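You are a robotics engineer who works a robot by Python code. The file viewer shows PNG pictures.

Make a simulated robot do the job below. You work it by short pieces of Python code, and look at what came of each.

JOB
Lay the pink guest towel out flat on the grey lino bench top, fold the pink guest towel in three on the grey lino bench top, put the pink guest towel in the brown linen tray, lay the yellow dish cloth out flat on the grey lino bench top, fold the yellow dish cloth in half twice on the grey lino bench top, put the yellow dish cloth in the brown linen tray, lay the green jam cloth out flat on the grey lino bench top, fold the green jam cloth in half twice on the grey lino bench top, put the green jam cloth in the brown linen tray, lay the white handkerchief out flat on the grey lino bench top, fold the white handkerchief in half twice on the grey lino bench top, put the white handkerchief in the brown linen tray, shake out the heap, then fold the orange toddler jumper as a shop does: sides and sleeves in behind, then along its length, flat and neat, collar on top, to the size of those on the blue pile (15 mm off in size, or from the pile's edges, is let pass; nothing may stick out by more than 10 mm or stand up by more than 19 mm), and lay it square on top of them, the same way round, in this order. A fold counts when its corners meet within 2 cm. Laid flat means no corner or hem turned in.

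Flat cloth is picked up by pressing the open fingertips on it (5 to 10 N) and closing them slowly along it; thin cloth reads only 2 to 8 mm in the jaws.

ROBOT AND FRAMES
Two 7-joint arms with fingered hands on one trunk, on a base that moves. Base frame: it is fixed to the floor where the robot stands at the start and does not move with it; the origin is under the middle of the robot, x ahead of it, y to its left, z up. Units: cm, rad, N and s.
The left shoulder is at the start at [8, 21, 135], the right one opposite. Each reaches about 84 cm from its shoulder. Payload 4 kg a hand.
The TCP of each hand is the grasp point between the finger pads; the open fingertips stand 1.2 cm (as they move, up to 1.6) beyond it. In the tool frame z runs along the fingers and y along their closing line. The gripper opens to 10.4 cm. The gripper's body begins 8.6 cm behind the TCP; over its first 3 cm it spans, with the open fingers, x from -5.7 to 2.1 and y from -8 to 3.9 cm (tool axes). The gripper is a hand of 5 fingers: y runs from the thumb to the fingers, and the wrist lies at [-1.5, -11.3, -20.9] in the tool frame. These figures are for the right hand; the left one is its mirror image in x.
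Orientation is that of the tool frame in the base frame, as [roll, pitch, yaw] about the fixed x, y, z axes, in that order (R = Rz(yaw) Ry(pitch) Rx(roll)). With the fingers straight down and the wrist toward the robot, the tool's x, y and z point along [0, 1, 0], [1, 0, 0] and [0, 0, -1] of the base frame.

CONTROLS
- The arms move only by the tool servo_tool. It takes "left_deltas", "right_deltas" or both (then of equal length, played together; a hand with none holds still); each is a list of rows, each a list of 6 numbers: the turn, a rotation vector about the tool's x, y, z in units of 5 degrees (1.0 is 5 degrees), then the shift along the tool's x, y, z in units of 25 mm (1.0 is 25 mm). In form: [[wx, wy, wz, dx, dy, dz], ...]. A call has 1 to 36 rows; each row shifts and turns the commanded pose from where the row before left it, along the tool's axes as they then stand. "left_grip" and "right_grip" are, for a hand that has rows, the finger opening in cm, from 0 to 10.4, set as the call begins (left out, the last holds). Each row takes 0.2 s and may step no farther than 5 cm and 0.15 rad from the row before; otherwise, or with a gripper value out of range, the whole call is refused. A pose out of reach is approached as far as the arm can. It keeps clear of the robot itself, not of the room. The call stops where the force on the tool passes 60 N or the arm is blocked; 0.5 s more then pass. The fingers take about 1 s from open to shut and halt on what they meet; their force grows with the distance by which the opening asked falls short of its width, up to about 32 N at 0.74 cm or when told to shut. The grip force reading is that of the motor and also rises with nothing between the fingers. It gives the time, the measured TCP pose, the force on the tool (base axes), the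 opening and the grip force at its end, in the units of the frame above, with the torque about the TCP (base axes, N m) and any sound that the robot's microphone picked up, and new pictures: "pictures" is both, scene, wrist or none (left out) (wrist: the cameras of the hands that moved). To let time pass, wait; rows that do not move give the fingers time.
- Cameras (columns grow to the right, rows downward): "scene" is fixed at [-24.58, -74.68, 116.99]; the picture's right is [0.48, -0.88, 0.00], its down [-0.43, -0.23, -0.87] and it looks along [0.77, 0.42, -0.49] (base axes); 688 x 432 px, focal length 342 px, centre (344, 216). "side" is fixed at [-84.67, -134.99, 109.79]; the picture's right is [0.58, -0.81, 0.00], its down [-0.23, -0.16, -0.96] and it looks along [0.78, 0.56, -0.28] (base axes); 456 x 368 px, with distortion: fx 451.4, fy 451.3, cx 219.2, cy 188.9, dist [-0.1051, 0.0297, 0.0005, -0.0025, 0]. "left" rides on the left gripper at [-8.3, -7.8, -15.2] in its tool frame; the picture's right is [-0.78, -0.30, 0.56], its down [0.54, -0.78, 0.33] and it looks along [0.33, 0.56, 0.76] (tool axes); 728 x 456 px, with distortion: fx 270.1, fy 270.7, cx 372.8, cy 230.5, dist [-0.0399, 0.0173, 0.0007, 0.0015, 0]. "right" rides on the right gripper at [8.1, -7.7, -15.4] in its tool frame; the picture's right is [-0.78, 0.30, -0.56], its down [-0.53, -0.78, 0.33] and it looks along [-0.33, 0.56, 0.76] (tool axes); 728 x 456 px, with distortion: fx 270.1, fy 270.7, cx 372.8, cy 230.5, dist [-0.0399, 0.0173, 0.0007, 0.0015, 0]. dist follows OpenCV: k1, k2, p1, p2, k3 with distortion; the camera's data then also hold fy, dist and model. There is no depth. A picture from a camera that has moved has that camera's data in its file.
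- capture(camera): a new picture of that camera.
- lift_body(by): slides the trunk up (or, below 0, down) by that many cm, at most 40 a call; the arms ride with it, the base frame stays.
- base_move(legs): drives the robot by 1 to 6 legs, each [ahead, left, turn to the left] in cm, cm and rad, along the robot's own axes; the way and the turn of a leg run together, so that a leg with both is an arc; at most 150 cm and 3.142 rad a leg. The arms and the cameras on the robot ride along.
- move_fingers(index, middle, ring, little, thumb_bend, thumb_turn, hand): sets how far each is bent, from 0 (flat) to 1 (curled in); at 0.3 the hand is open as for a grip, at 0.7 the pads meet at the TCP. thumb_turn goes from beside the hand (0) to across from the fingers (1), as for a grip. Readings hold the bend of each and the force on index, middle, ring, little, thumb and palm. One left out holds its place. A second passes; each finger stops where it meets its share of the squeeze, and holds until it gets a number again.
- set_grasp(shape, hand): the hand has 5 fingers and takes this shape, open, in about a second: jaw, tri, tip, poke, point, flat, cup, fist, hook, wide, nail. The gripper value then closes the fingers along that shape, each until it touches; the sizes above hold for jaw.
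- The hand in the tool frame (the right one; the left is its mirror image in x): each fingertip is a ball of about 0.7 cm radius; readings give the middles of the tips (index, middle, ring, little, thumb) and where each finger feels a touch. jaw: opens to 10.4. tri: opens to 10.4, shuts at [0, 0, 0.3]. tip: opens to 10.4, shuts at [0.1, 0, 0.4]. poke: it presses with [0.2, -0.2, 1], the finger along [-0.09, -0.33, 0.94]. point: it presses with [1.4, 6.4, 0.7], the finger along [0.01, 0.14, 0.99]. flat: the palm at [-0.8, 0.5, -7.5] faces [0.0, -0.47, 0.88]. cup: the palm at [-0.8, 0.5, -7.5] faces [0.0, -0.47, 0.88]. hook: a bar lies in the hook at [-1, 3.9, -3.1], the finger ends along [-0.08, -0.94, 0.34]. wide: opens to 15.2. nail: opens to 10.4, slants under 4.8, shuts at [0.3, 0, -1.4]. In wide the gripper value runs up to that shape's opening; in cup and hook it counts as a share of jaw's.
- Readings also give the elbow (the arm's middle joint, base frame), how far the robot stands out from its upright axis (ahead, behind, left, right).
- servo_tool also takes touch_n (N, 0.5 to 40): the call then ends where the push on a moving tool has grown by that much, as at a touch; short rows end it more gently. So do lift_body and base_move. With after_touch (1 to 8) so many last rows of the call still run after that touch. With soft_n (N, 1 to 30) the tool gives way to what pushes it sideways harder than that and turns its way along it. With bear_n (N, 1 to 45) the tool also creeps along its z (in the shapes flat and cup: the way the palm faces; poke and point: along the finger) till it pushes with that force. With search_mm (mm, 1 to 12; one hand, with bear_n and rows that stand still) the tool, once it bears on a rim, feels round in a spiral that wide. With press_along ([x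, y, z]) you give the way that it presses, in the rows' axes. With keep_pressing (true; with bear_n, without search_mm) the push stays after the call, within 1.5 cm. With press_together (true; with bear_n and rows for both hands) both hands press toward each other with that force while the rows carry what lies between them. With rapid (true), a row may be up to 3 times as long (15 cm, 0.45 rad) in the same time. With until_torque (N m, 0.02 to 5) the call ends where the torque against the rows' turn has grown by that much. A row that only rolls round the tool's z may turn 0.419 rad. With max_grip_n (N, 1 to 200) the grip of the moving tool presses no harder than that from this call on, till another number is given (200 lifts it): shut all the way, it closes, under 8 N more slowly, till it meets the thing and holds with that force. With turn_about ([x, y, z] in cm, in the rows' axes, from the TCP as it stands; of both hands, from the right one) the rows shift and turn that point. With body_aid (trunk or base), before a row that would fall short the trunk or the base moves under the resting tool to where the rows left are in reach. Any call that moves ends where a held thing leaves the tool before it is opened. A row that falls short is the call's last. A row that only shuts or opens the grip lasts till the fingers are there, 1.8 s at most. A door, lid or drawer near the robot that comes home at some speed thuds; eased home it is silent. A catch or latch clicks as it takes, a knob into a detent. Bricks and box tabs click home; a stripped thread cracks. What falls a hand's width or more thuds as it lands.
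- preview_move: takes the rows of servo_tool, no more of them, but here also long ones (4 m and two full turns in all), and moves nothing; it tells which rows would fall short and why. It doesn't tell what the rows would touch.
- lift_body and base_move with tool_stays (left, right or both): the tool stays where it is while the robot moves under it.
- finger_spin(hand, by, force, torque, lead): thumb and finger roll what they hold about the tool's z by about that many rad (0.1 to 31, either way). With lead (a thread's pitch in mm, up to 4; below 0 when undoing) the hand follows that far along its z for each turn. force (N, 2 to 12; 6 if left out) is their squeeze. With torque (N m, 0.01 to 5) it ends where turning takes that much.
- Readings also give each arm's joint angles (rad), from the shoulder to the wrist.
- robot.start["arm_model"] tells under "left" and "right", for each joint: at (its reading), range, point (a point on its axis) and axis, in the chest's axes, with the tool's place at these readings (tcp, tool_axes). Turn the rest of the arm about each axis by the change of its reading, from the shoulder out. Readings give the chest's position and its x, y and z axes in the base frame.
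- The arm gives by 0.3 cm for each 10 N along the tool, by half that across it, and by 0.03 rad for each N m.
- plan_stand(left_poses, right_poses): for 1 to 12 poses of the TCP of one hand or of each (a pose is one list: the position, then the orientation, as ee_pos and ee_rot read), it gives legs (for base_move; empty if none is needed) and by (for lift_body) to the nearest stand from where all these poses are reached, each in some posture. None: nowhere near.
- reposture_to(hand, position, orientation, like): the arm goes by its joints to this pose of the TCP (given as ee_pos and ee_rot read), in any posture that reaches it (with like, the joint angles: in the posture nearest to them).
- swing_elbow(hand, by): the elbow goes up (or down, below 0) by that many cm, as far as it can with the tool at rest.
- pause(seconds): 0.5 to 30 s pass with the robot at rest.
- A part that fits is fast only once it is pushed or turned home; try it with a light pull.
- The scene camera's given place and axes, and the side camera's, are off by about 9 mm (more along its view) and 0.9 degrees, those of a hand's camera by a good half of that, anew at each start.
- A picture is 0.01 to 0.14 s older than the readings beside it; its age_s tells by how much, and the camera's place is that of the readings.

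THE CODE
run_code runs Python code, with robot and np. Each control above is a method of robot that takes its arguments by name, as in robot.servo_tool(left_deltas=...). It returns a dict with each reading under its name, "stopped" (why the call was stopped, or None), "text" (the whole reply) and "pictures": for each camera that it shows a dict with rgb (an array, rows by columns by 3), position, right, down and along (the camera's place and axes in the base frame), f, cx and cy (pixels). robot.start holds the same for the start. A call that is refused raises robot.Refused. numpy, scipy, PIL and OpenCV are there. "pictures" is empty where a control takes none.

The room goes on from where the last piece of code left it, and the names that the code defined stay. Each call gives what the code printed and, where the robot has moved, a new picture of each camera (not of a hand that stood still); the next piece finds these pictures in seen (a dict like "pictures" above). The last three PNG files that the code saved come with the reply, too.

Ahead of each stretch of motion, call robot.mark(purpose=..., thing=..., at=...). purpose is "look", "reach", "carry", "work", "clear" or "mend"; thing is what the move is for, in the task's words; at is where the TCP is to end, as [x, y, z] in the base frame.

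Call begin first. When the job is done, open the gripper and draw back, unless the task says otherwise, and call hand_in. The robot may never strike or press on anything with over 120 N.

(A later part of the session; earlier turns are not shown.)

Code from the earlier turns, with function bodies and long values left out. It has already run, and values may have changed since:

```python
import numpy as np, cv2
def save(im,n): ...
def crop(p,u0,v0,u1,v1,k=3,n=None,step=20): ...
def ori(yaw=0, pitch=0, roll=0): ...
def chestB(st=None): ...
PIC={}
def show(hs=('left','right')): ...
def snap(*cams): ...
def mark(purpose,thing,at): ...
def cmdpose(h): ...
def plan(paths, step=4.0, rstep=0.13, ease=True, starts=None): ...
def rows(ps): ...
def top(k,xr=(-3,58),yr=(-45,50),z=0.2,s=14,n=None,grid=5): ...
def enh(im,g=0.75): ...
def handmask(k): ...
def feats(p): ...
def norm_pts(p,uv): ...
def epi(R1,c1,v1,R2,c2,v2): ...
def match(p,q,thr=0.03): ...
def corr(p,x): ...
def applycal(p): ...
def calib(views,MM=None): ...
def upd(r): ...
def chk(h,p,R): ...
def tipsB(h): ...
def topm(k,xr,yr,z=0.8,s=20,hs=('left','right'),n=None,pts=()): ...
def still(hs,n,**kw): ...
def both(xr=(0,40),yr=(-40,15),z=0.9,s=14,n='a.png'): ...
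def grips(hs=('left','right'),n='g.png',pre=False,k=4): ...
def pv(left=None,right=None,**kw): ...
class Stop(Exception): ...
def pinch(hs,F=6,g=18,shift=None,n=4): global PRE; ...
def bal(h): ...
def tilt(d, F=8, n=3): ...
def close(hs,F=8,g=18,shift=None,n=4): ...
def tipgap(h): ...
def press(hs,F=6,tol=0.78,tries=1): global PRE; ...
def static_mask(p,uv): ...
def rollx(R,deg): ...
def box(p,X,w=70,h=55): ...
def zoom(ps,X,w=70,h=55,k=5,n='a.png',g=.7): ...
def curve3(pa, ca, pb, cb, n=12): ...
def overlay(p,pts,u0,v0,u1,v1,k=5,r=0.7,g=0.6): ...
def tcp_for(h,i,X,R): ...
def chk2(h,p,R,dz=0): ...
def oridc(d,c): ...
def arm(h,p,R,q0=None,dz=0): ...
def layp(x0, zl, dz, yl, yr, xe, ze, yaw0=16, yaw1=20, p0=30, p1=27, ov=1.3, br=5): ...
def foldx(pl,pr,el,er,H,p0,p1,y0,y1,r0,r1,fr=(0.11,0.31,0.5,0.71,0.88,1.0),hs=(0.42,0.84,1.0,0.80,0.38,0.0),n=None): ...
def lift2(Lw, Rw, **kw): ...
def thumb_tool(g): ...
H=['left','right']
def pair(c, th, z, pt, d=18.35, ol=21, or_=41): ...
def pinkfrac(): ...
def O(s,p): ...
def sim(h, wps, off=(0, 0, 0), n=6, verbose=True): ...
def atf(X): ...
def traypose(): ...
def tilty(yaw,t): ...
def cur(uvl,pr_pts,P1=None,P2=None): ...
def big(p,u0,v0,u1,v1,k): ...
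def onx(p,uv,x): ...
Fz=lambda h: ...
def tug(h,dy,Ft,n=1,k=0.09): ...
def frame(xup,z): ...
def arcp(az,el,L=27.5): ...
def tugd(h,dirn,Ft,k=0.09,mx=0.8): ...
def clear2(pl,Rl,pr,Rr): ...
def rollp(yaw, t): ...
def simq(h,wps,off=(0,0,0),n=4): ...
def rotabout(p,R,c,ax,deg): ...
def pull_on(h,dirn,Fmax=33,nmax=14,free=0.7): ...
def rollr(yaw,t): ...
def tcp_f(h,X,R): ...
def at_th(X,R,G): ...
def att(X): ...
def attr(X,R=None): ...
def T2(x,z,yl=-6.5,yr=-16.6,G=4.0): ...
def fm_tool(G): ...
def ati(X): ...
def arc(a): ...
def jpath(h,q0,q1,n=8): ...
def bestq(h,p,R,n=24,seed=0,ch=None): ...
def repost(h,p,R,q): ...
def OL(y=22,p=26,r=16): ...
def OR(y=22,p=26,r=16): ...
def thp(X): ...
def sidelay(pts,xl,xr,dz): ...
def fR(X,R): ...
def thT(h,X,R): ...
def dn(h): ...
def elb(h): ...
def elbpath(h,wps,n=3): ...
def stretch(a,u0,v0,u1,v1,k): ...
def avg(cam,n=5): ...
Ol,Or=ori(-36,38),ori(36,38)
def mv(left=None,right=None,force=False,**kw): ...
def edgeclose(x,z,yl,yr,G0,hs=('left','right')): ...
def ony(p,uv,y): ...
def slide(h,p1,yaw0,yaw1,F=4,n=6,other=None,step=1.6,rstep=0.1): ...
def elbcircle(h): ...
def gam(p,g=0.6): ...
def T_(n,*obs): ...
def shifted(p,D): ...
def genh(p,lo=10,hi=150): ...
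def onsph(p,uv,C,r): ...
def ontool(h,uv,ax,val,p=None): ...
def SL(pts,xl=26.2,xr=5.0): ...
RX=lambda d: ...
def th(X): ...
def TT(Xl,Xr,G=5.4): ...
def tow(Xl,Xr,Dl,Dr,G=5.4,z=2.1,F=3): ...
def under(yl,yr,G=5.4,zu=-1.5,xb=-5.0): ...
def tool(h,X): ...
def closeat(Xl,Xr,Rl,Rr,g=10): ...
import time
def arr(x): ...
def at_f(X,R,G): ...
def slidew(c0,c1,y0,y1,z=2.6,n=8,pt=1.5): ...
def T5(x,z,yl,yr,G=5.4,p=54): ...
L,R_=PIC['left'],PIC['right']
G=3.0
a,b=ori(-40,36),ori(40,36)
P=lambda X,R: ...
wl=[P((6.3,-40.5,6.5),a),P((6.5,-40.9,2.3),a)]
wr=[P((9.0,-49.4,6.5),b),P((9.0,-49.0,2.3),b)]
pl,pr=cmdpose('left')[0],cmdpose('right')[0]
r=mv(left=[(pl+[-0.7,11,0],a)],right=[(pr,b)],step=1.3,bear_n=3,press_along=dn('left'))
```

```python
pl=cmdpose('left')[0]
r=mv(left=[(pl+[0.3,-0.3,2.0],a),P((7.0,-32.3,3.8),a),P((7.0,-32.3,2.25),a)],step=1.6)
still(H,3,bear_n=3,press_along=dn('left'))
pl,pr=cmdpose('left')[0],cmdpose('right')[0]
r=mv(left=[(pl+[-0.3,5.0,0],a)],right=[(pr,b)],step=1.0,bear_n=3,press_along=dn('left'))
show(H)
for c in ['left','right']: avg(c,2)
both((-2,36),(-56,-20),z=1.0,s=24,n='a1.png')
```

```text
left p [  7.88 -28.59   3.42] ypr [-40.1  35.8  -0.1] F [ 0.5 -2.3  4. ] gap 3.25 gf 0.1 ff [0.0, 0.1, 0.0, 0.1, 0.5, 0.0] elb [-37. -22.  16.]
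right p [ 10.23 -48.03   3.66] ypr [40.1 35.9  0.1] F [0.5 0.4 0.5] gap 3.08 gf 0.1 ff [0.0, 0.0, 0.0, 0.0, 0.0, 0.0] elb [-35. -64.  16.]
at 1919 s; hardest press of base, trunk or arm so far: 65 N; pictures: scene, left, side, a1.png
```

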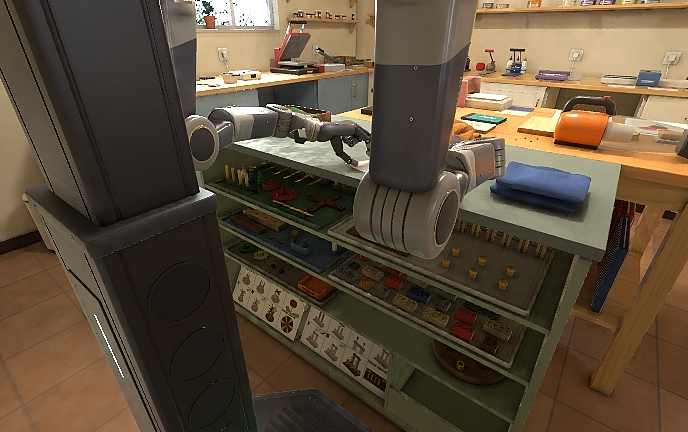

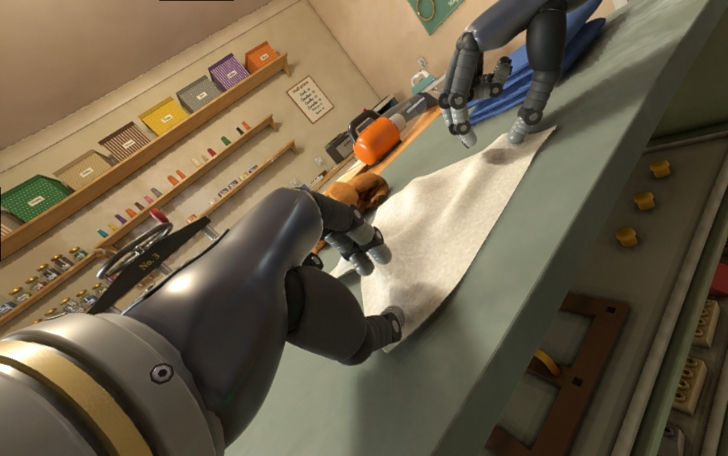

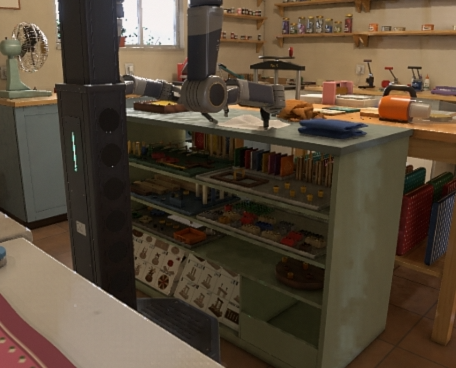

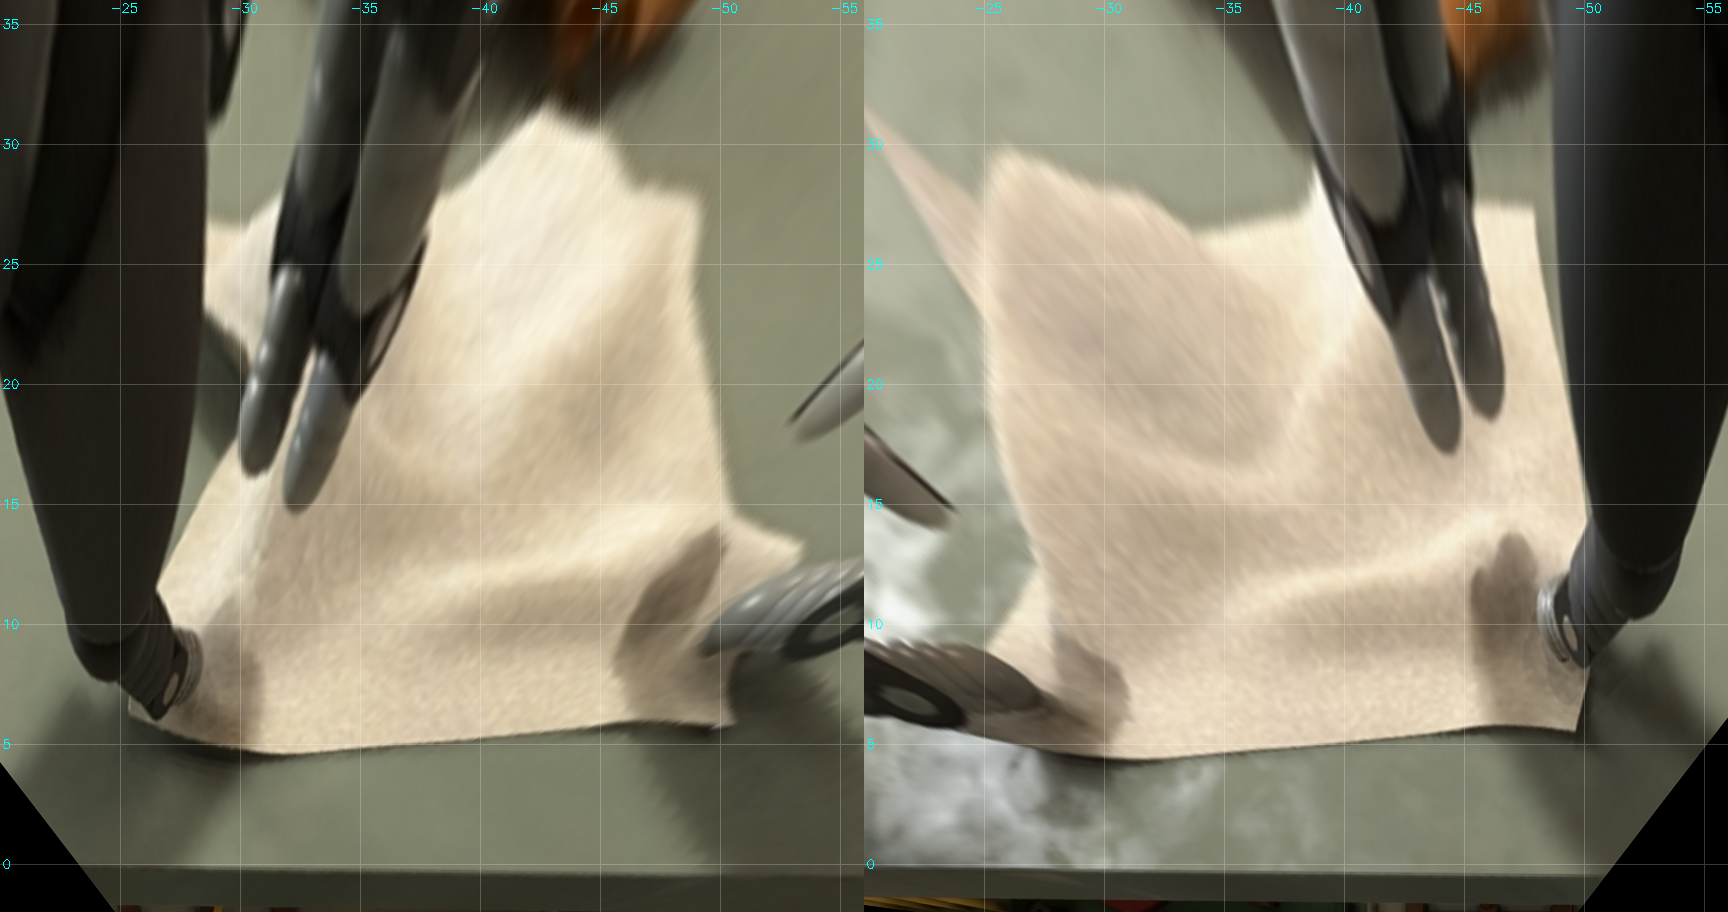

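```python
mark('reach','white handkerchief',(17,-27,10))
pl=cmdpose('left')[0]
r=mv(left=[(pl+[0,0,3],a),((14,-26,11),ori(-45,14))],lg=4,step=2.5)
for c in ['left','right']: avg(c,3)
both((-2,36),(-56,-20),z=1.0,s=24,n='a1.png')
```

```text
at 1921 s; hardest press of base, trunk or arm so far: 65 N; pictures: scene, left, side, a1.png
```

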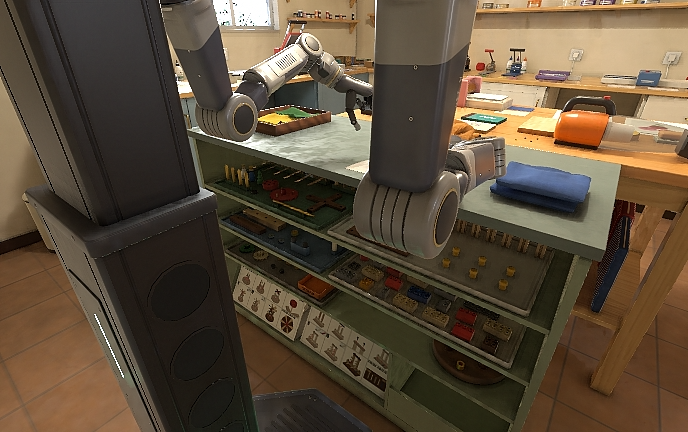

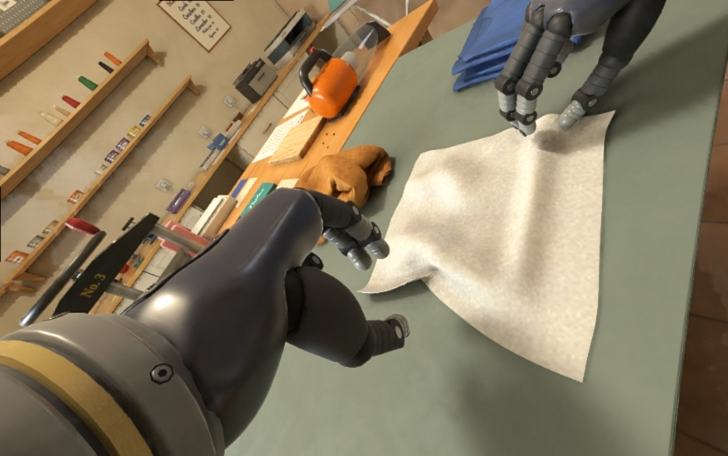

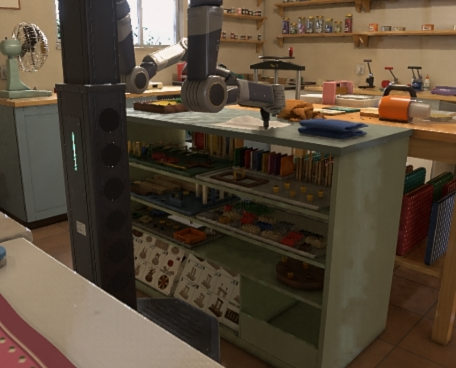

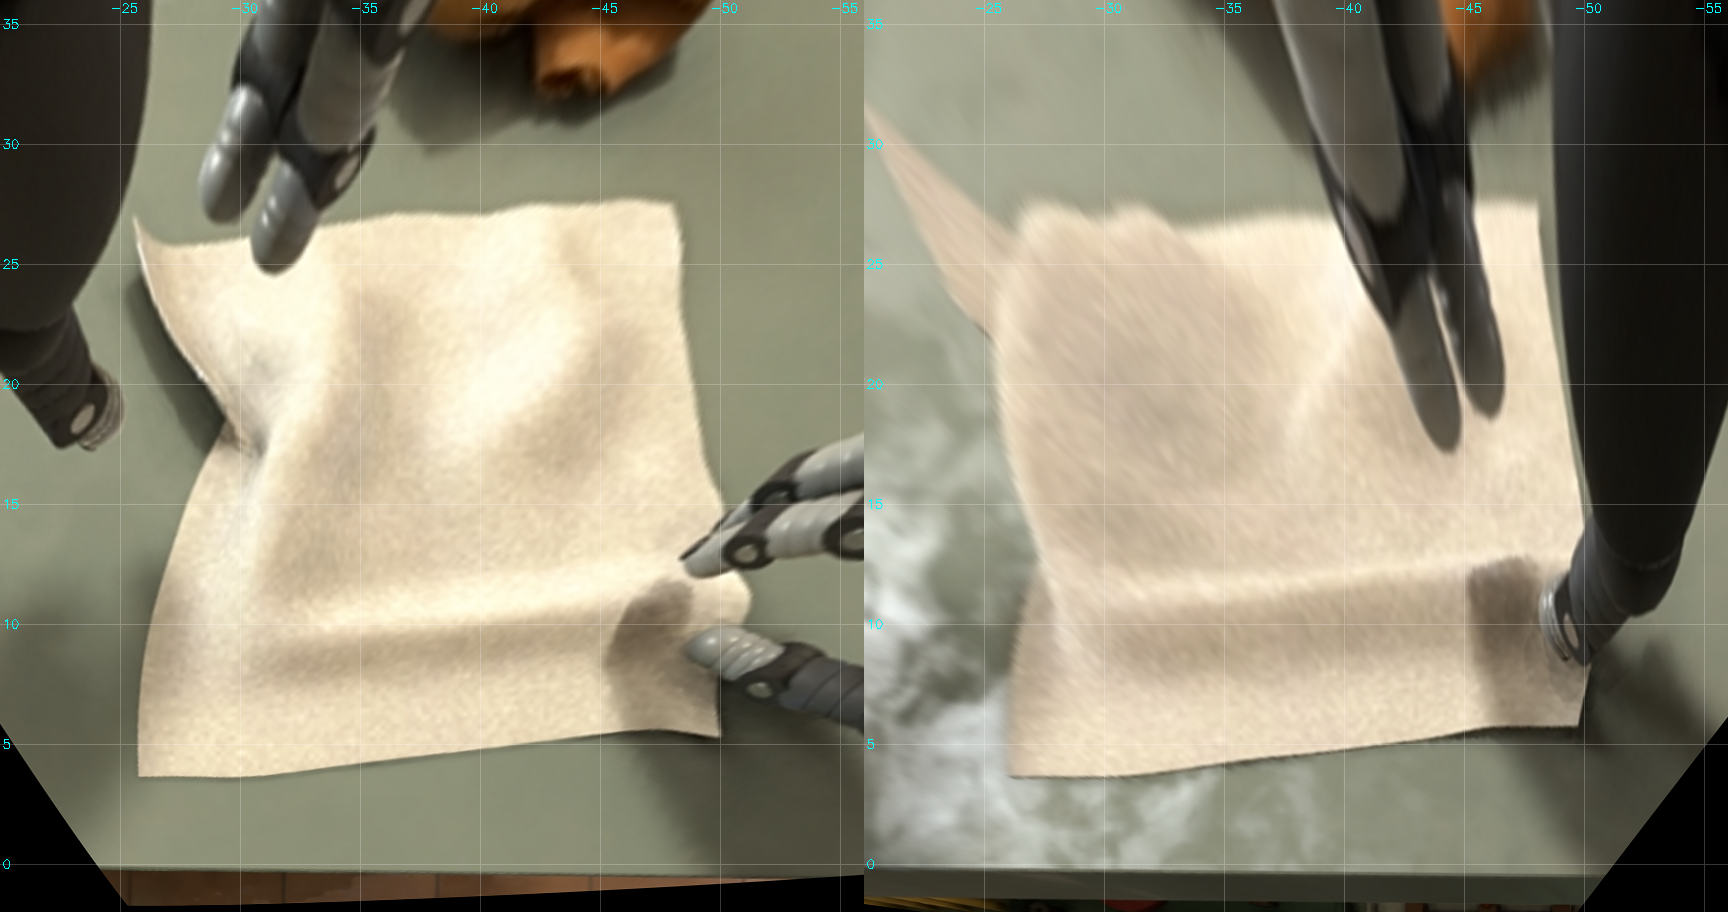

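```python
G=4.0
a2=ori(-40,30)
mark('work','white handkerchief',(27,-27,3.6))
r=mv(left=[P((22.5,-28.3,6),a2),P((23.8,-28.2,2.25),a2)],step=2.5)
still(H,3,bear_n=3,press_along=dn('right'))
pl,pr=cmdpose('left')[0],cmdpose('right')[0]
r=mv(left=[(pl+[1.7,1.9,0],a2)],right=[(pr+[-0.7,-0.2,0],b)],step=0.6,bear_n=2.5,press_along=dn('right'))
show(H)
pl,pr=cmdpose('left')[0],cmdpose('right')[0]
mark('clear','white handkerchief',(14,-37,11))
r=mv(left=[(pl+[0,0,3],a2),((15,-26,11),ori(-42,16))],right=[(pr+[0,0,3],b),((13,-49,11),ori(38,16))],step=2.5)
for c in ['left','right']: avg(c,3)
both((-2,34),(-56,-20),z=0.8,s=24,n='a1.png')
```

```text
left p [ 27.   -27.6    3.55] ypr [-39.9  29.9  -0.5] F [-1.  -0.9  2.5] gap 4.11 gf 0.1 ff [0.0, 0.1, 0.0, 0.1, 0.6, 0.0] elb [-17. -18.  22.]
right p [  9.5  -48.33   3.47] ypr [39.7 36.   0.1] F [-0.2  0.5  2.9] gap 2.9 gf 0.0 ff [0.1, 0.1, 0.0, 0.0, 0.0, 0.0] elb [-36. -63.  16.]
at 1927 s; hardest press of base, trunk or arm so far: 65 N; pictures: scene, right, left, side, a1.png
```

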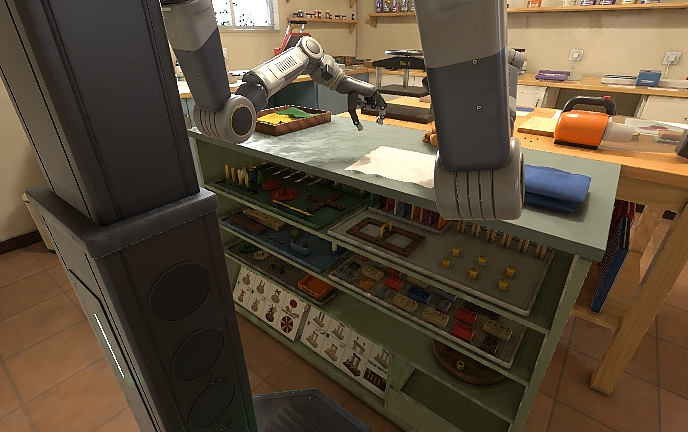

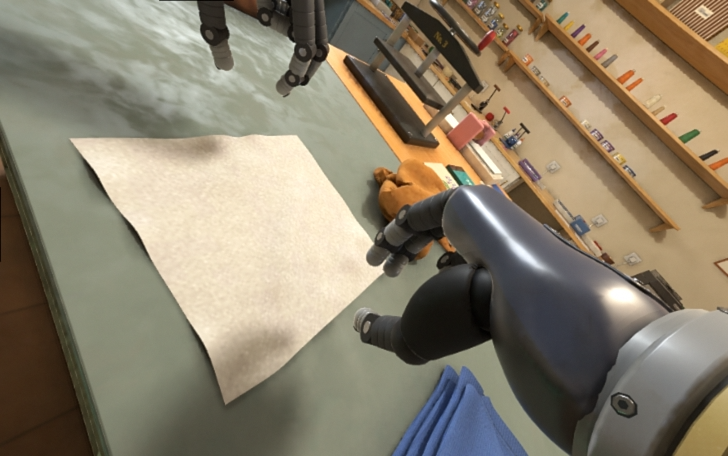

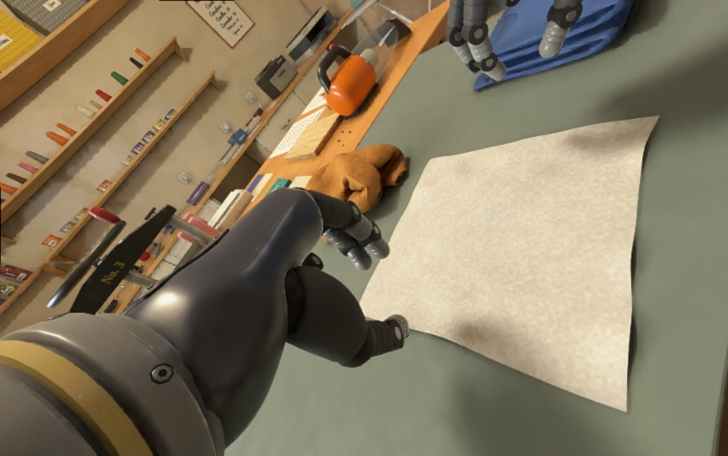

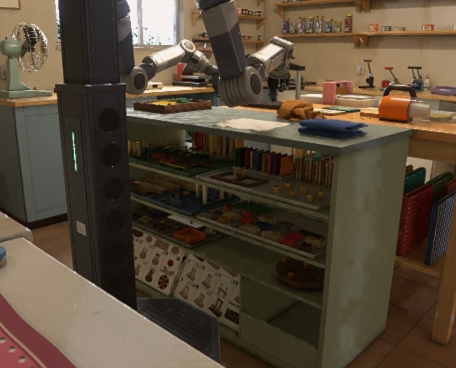

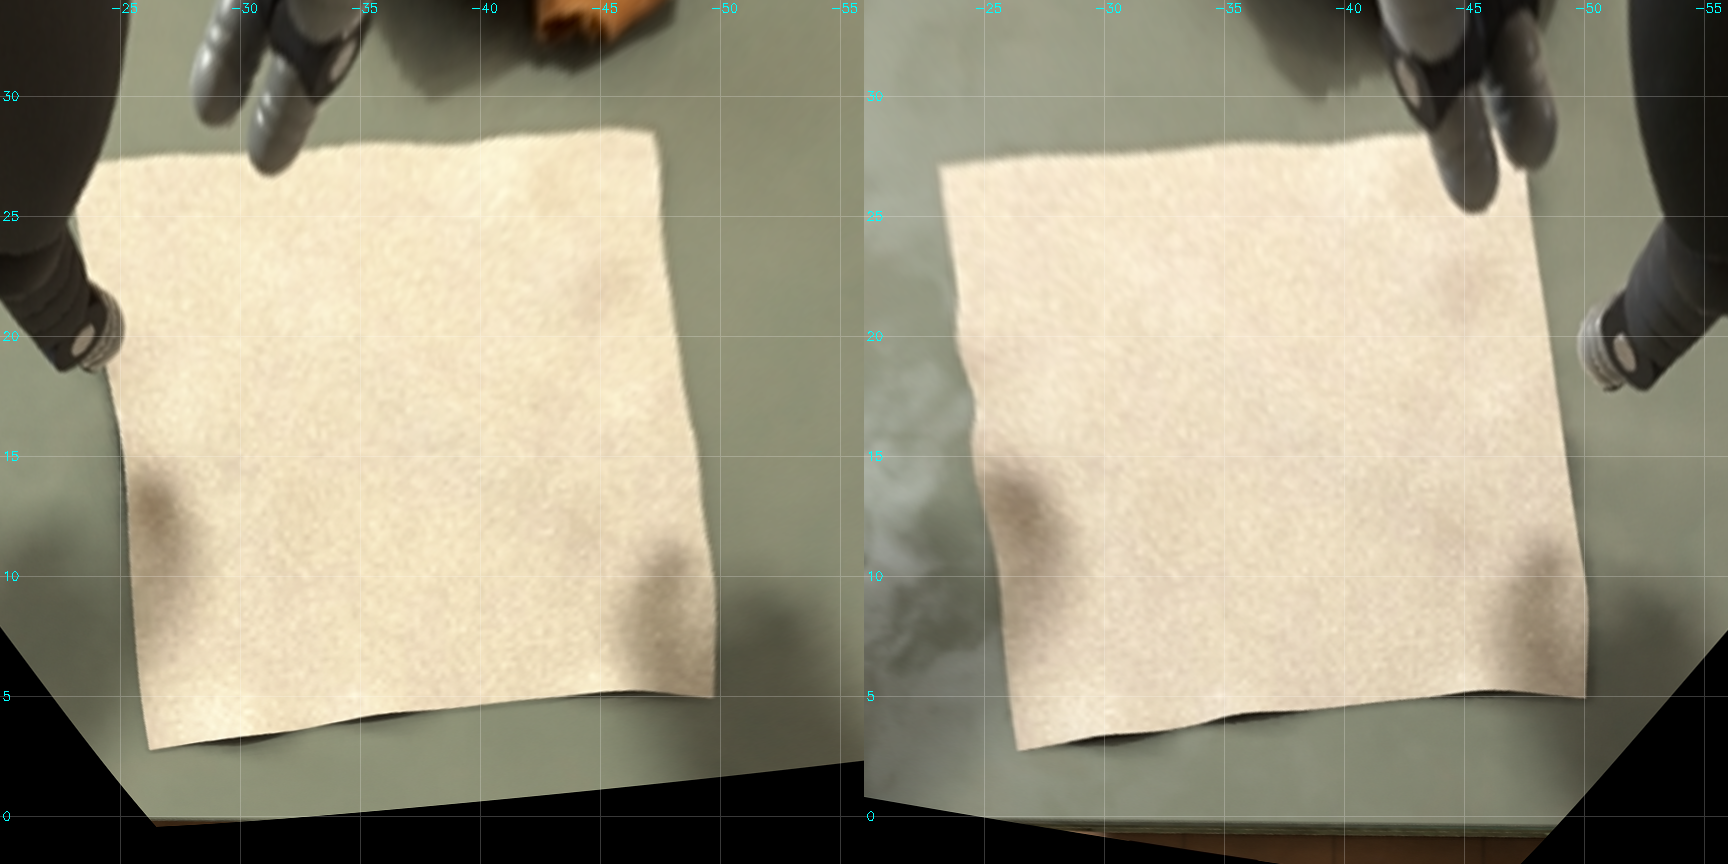

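```python
upd(robot.pause(seconds=1.2))
G=5.4
mark('reach','white handkerchief',(10,-38,4.3))
a0,b0=TT((7.4,-28.4,5.5),(9.2,-47.6,5.5)); a1,b1=TT((7.2,-28.3,2.3),(9.0,-47.6,2.3))
r=mv(left=[a0,a1],right=[b0,b1],lg=G,rg=G,step=2.5,force=True)
still(H,3,bear_n=3,press_along=dn('left'))
mark('work','white handkerchief',(3.5,-35.6,4.3))
pl,pr=cmdpose('left')[0],cmdpose('right')[0]
r=mv(left=[(pl+[-5.4,2.4,0],Ol)],right=[(pr+[-7.5,2.3,0],Or)],step=1.0,bear_n=3,press_along=dn('left'),force=True)
show(H)
for c in ['left','right']: avg(c,2)
both((-6,28),(-54,-18),z=0.8,s=24,n='a1.png')
```

```text
left p [  3.71 -27.3    4.31] ypr [-36.4  37.9   0.3] F [ 0.4 -1.2  4.8] gap 5.39 gf 0.0 ff [0.1, 0.1, 0.0, 0.1, 0.0, 0.1] elb [-41. -23.  17.]
right p [  3.5  -44.04   4.29] ypr [35.9 38.  -0.3] F [1.8 0.5 4.5] gap 5.46 gf 0.0 ff [0.0, 0.0, 0.0, 0.0, 0.0, 0.1] elb [-43. -58.  18.]
at 1934 s; hardest press of base, trunk or arm so far: 65 N; pictures: scene, right, left, side, a1.png
```

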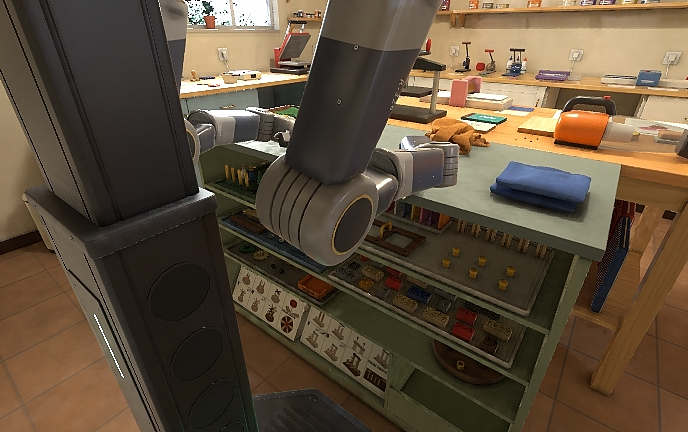

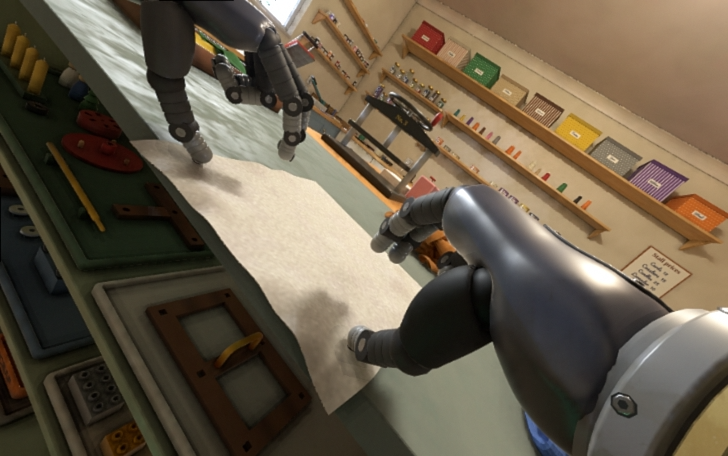

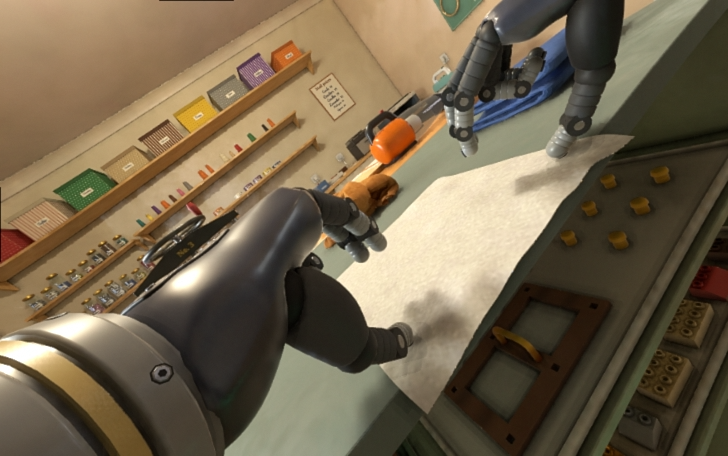

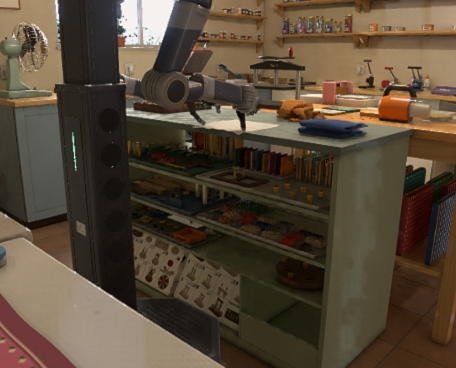

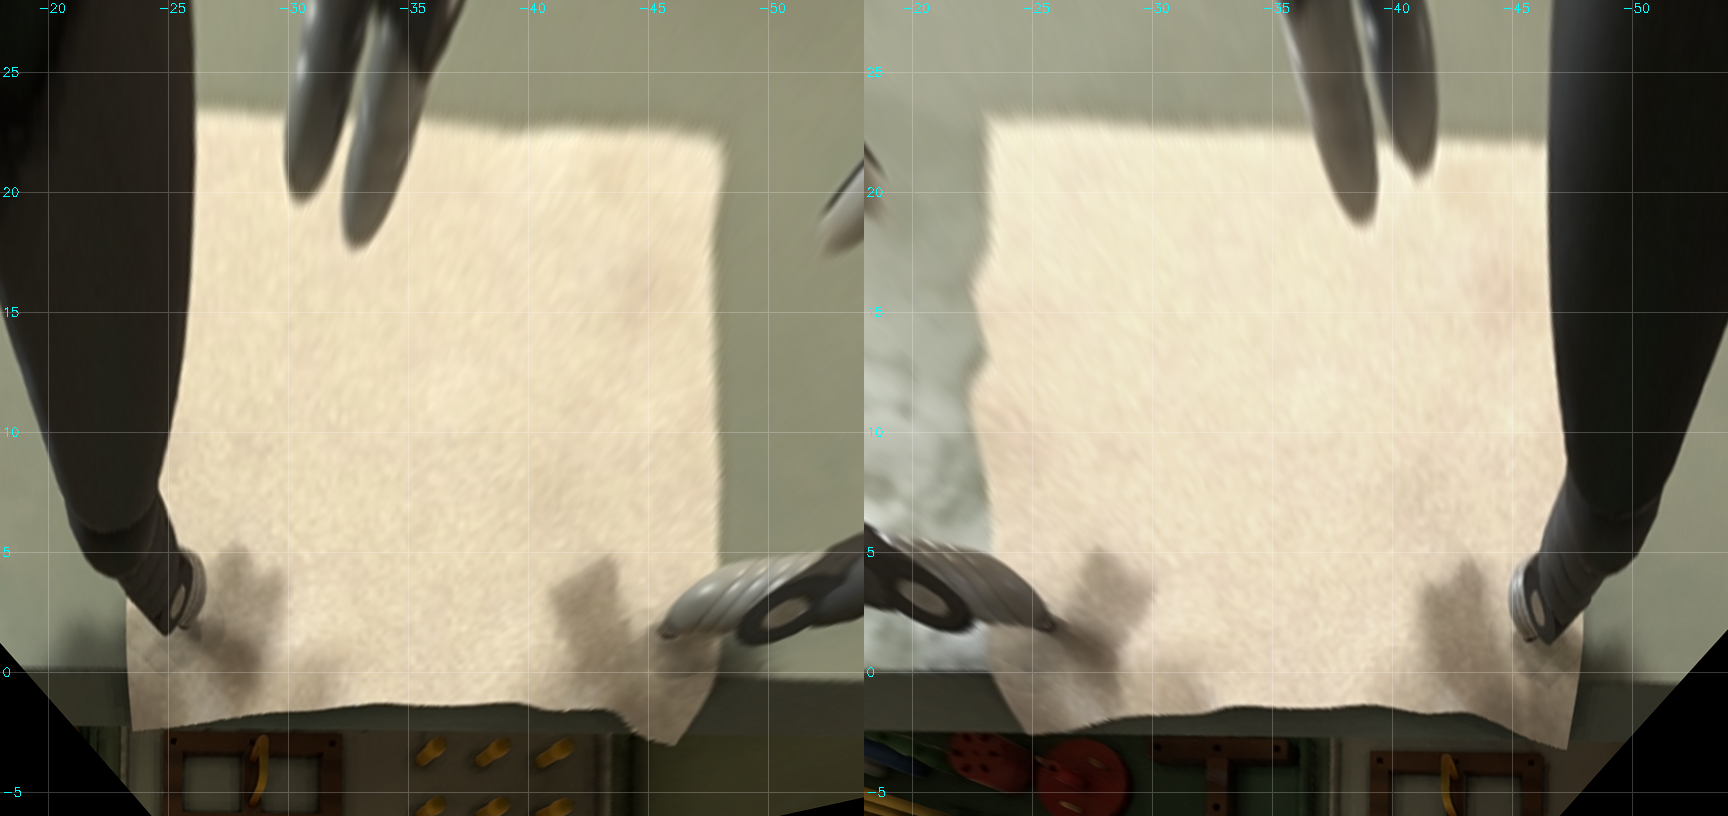

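```python
mark('reach','white handkerchief',(-3,-35.5,2))
yl,yr=-25.0,-46.0; G=6.0
pl,pr=cmdpose('left')[0],cmdpose('right')[0]
r=mv(left=[(pl+[0,0,2.2],Ol)],right=[(pr+[0,0,2.2],Or)],step=2,force=True)
r=upd(robot.base_move(legs=[[-9.5,6,0]],tool_stays='both'))
S=[T5(-3.5,3.6,yl,yr,G,42),T5(-5.6,1.0,yl,yr,G,49),T5(-5.0,-2.2,yl,yr,G,53)]
r=mv(left=[s[0] for s in S],right=[s[1] for s in S],lg=G,rg=G,step=1.8,force=True)
show(H)
for c in ['left','right']: avg(c,2)
L,R_=PIC['left'],PIC['right']
save(np.hstack([arr(crop(gam(L,0.8),330,100,640,380,3)),arr(crop(gam(R_,0.8),130,100,440,380,3))]),'a1.png')
```

```text
left p [ -3.46 -26.15   0.94] ypr [-36.   52.9   0.1] F [ 0.5 -0.8 -0.3] gap 6.01 gf 0.1 ff [0.1, 0.0, 0.0, 0.0, 0.0, 0.1] elb [-49. -16.  17.]
right p [ -3.48 -44.85   0.95] ypr [36.1 52.9  0.1] F [-1.4 -0.1  0. ] gap 5.99 gf 0.1 ff [0.0, 0.0, 0.1, 0.1, 0.1, 0.1] elb [-48. -54.  17.]
at 1940 s; hardest press of base, trunk or arm so far: 65 N; pictures: scene, right, left, side, a1.png
```

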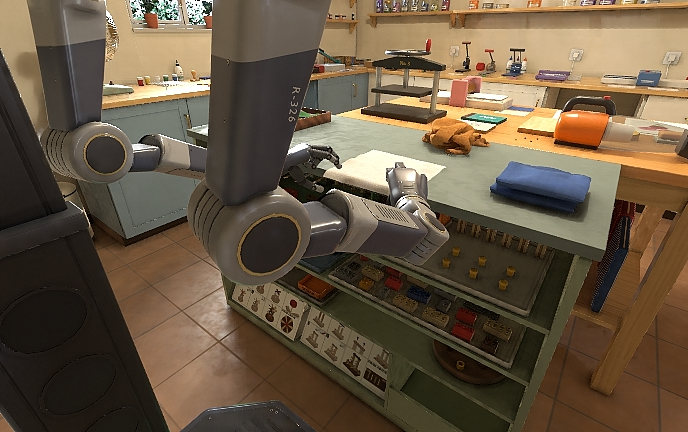

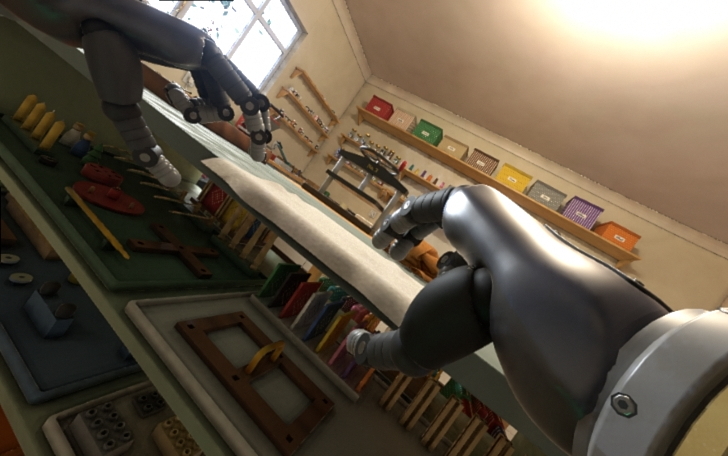

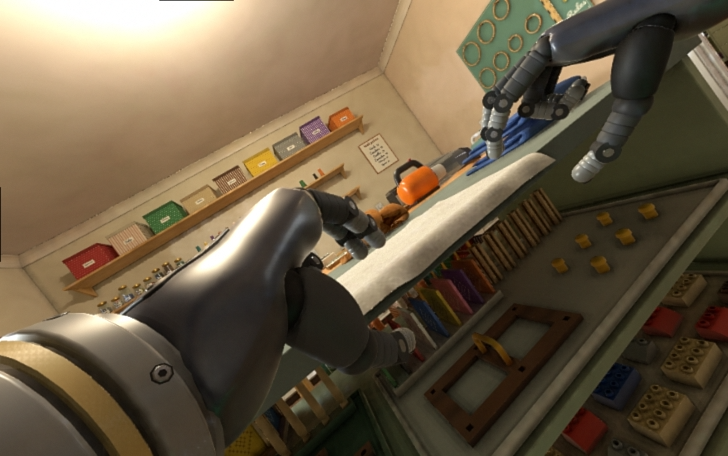

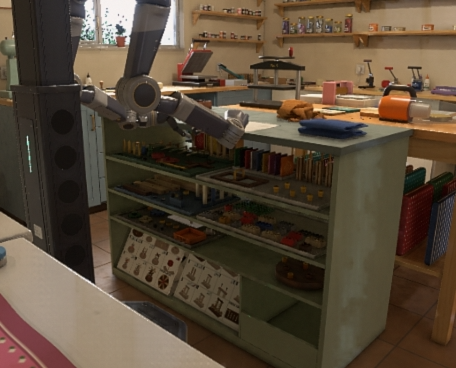

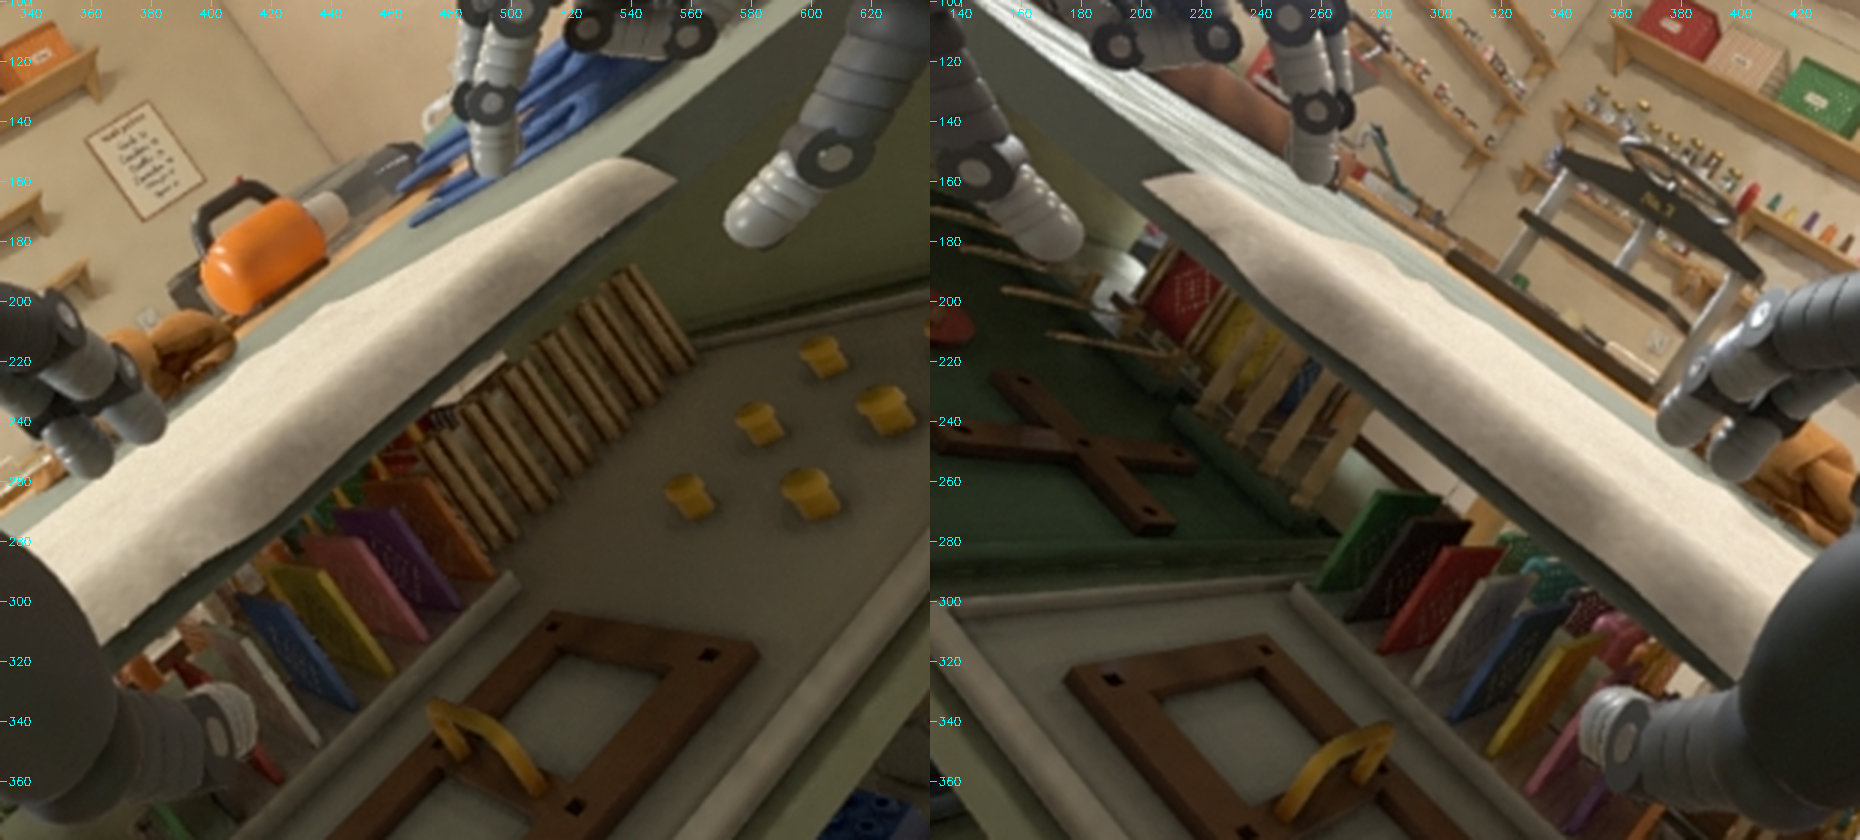

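```python
print(ony(L,(555,159),-47.5).round(1), ony(R_,(200,160),-23.5).round(1))
S=[T5(-3.5,-2.7,yl,yr,G,53),T5(-1.1,-2.7,yl,yr,G,53),T5(-1.05,-1.0,yl,yr,G,53),T5(-1.05,0.3,yl,yr,G,53)]
r=mv(left=[s[0] for s in S],right=[s[1] for s in S],step=0.9,force=True)
show(H); print(tipsB('left')[4].round(1),tipsB('right')[4].round(1))
for c in ['left','right']: avg(c,2)
L,R_=PIC['left'],PIC['right']
save(np.vstack([np.hstack([arr(crop(gam(L,0.8),500,100,640,220,6)),arr(crop(gam(R_,0.8),110,100,250,220,6))]),np.hstack([arr(crop(gam(L,0.8),320,260,460,380,6)),arr(crop(gam(R_,0.8),300,260,440,380,6))])]),'a1.png')
```

```text
[ -2.3 -47.5  -0.7] [ -2.5 -23.5  -0.1]
left p [  0.57 -26.14   3.55] ypr [-36.2  53.2  -0.2] F [-0.3  0.4  0.3] gap 6.05 gf 0.0 ff [0.0, 0.0, 0.1, 0.0, 0.5, 0.0] elb [-46. -15.  16.]
right p [  0.67 -44.83   3.43] ypr [35.5 53.   0.2] F [-2.1 -0.  -0.4] gap 6.21 gf 0.1 ff [0.0, 0.0, 0.1, 0.0, 1.9, 0.0] elb [-46. -56.  16.]
[ -1.1 -24.9   0.4] [ -1.1 -46.    0.1]
at 1942 s; hardest press of base, trunk or arm so far: 65 N; pictures: scene, right, left, side, a1.png
```

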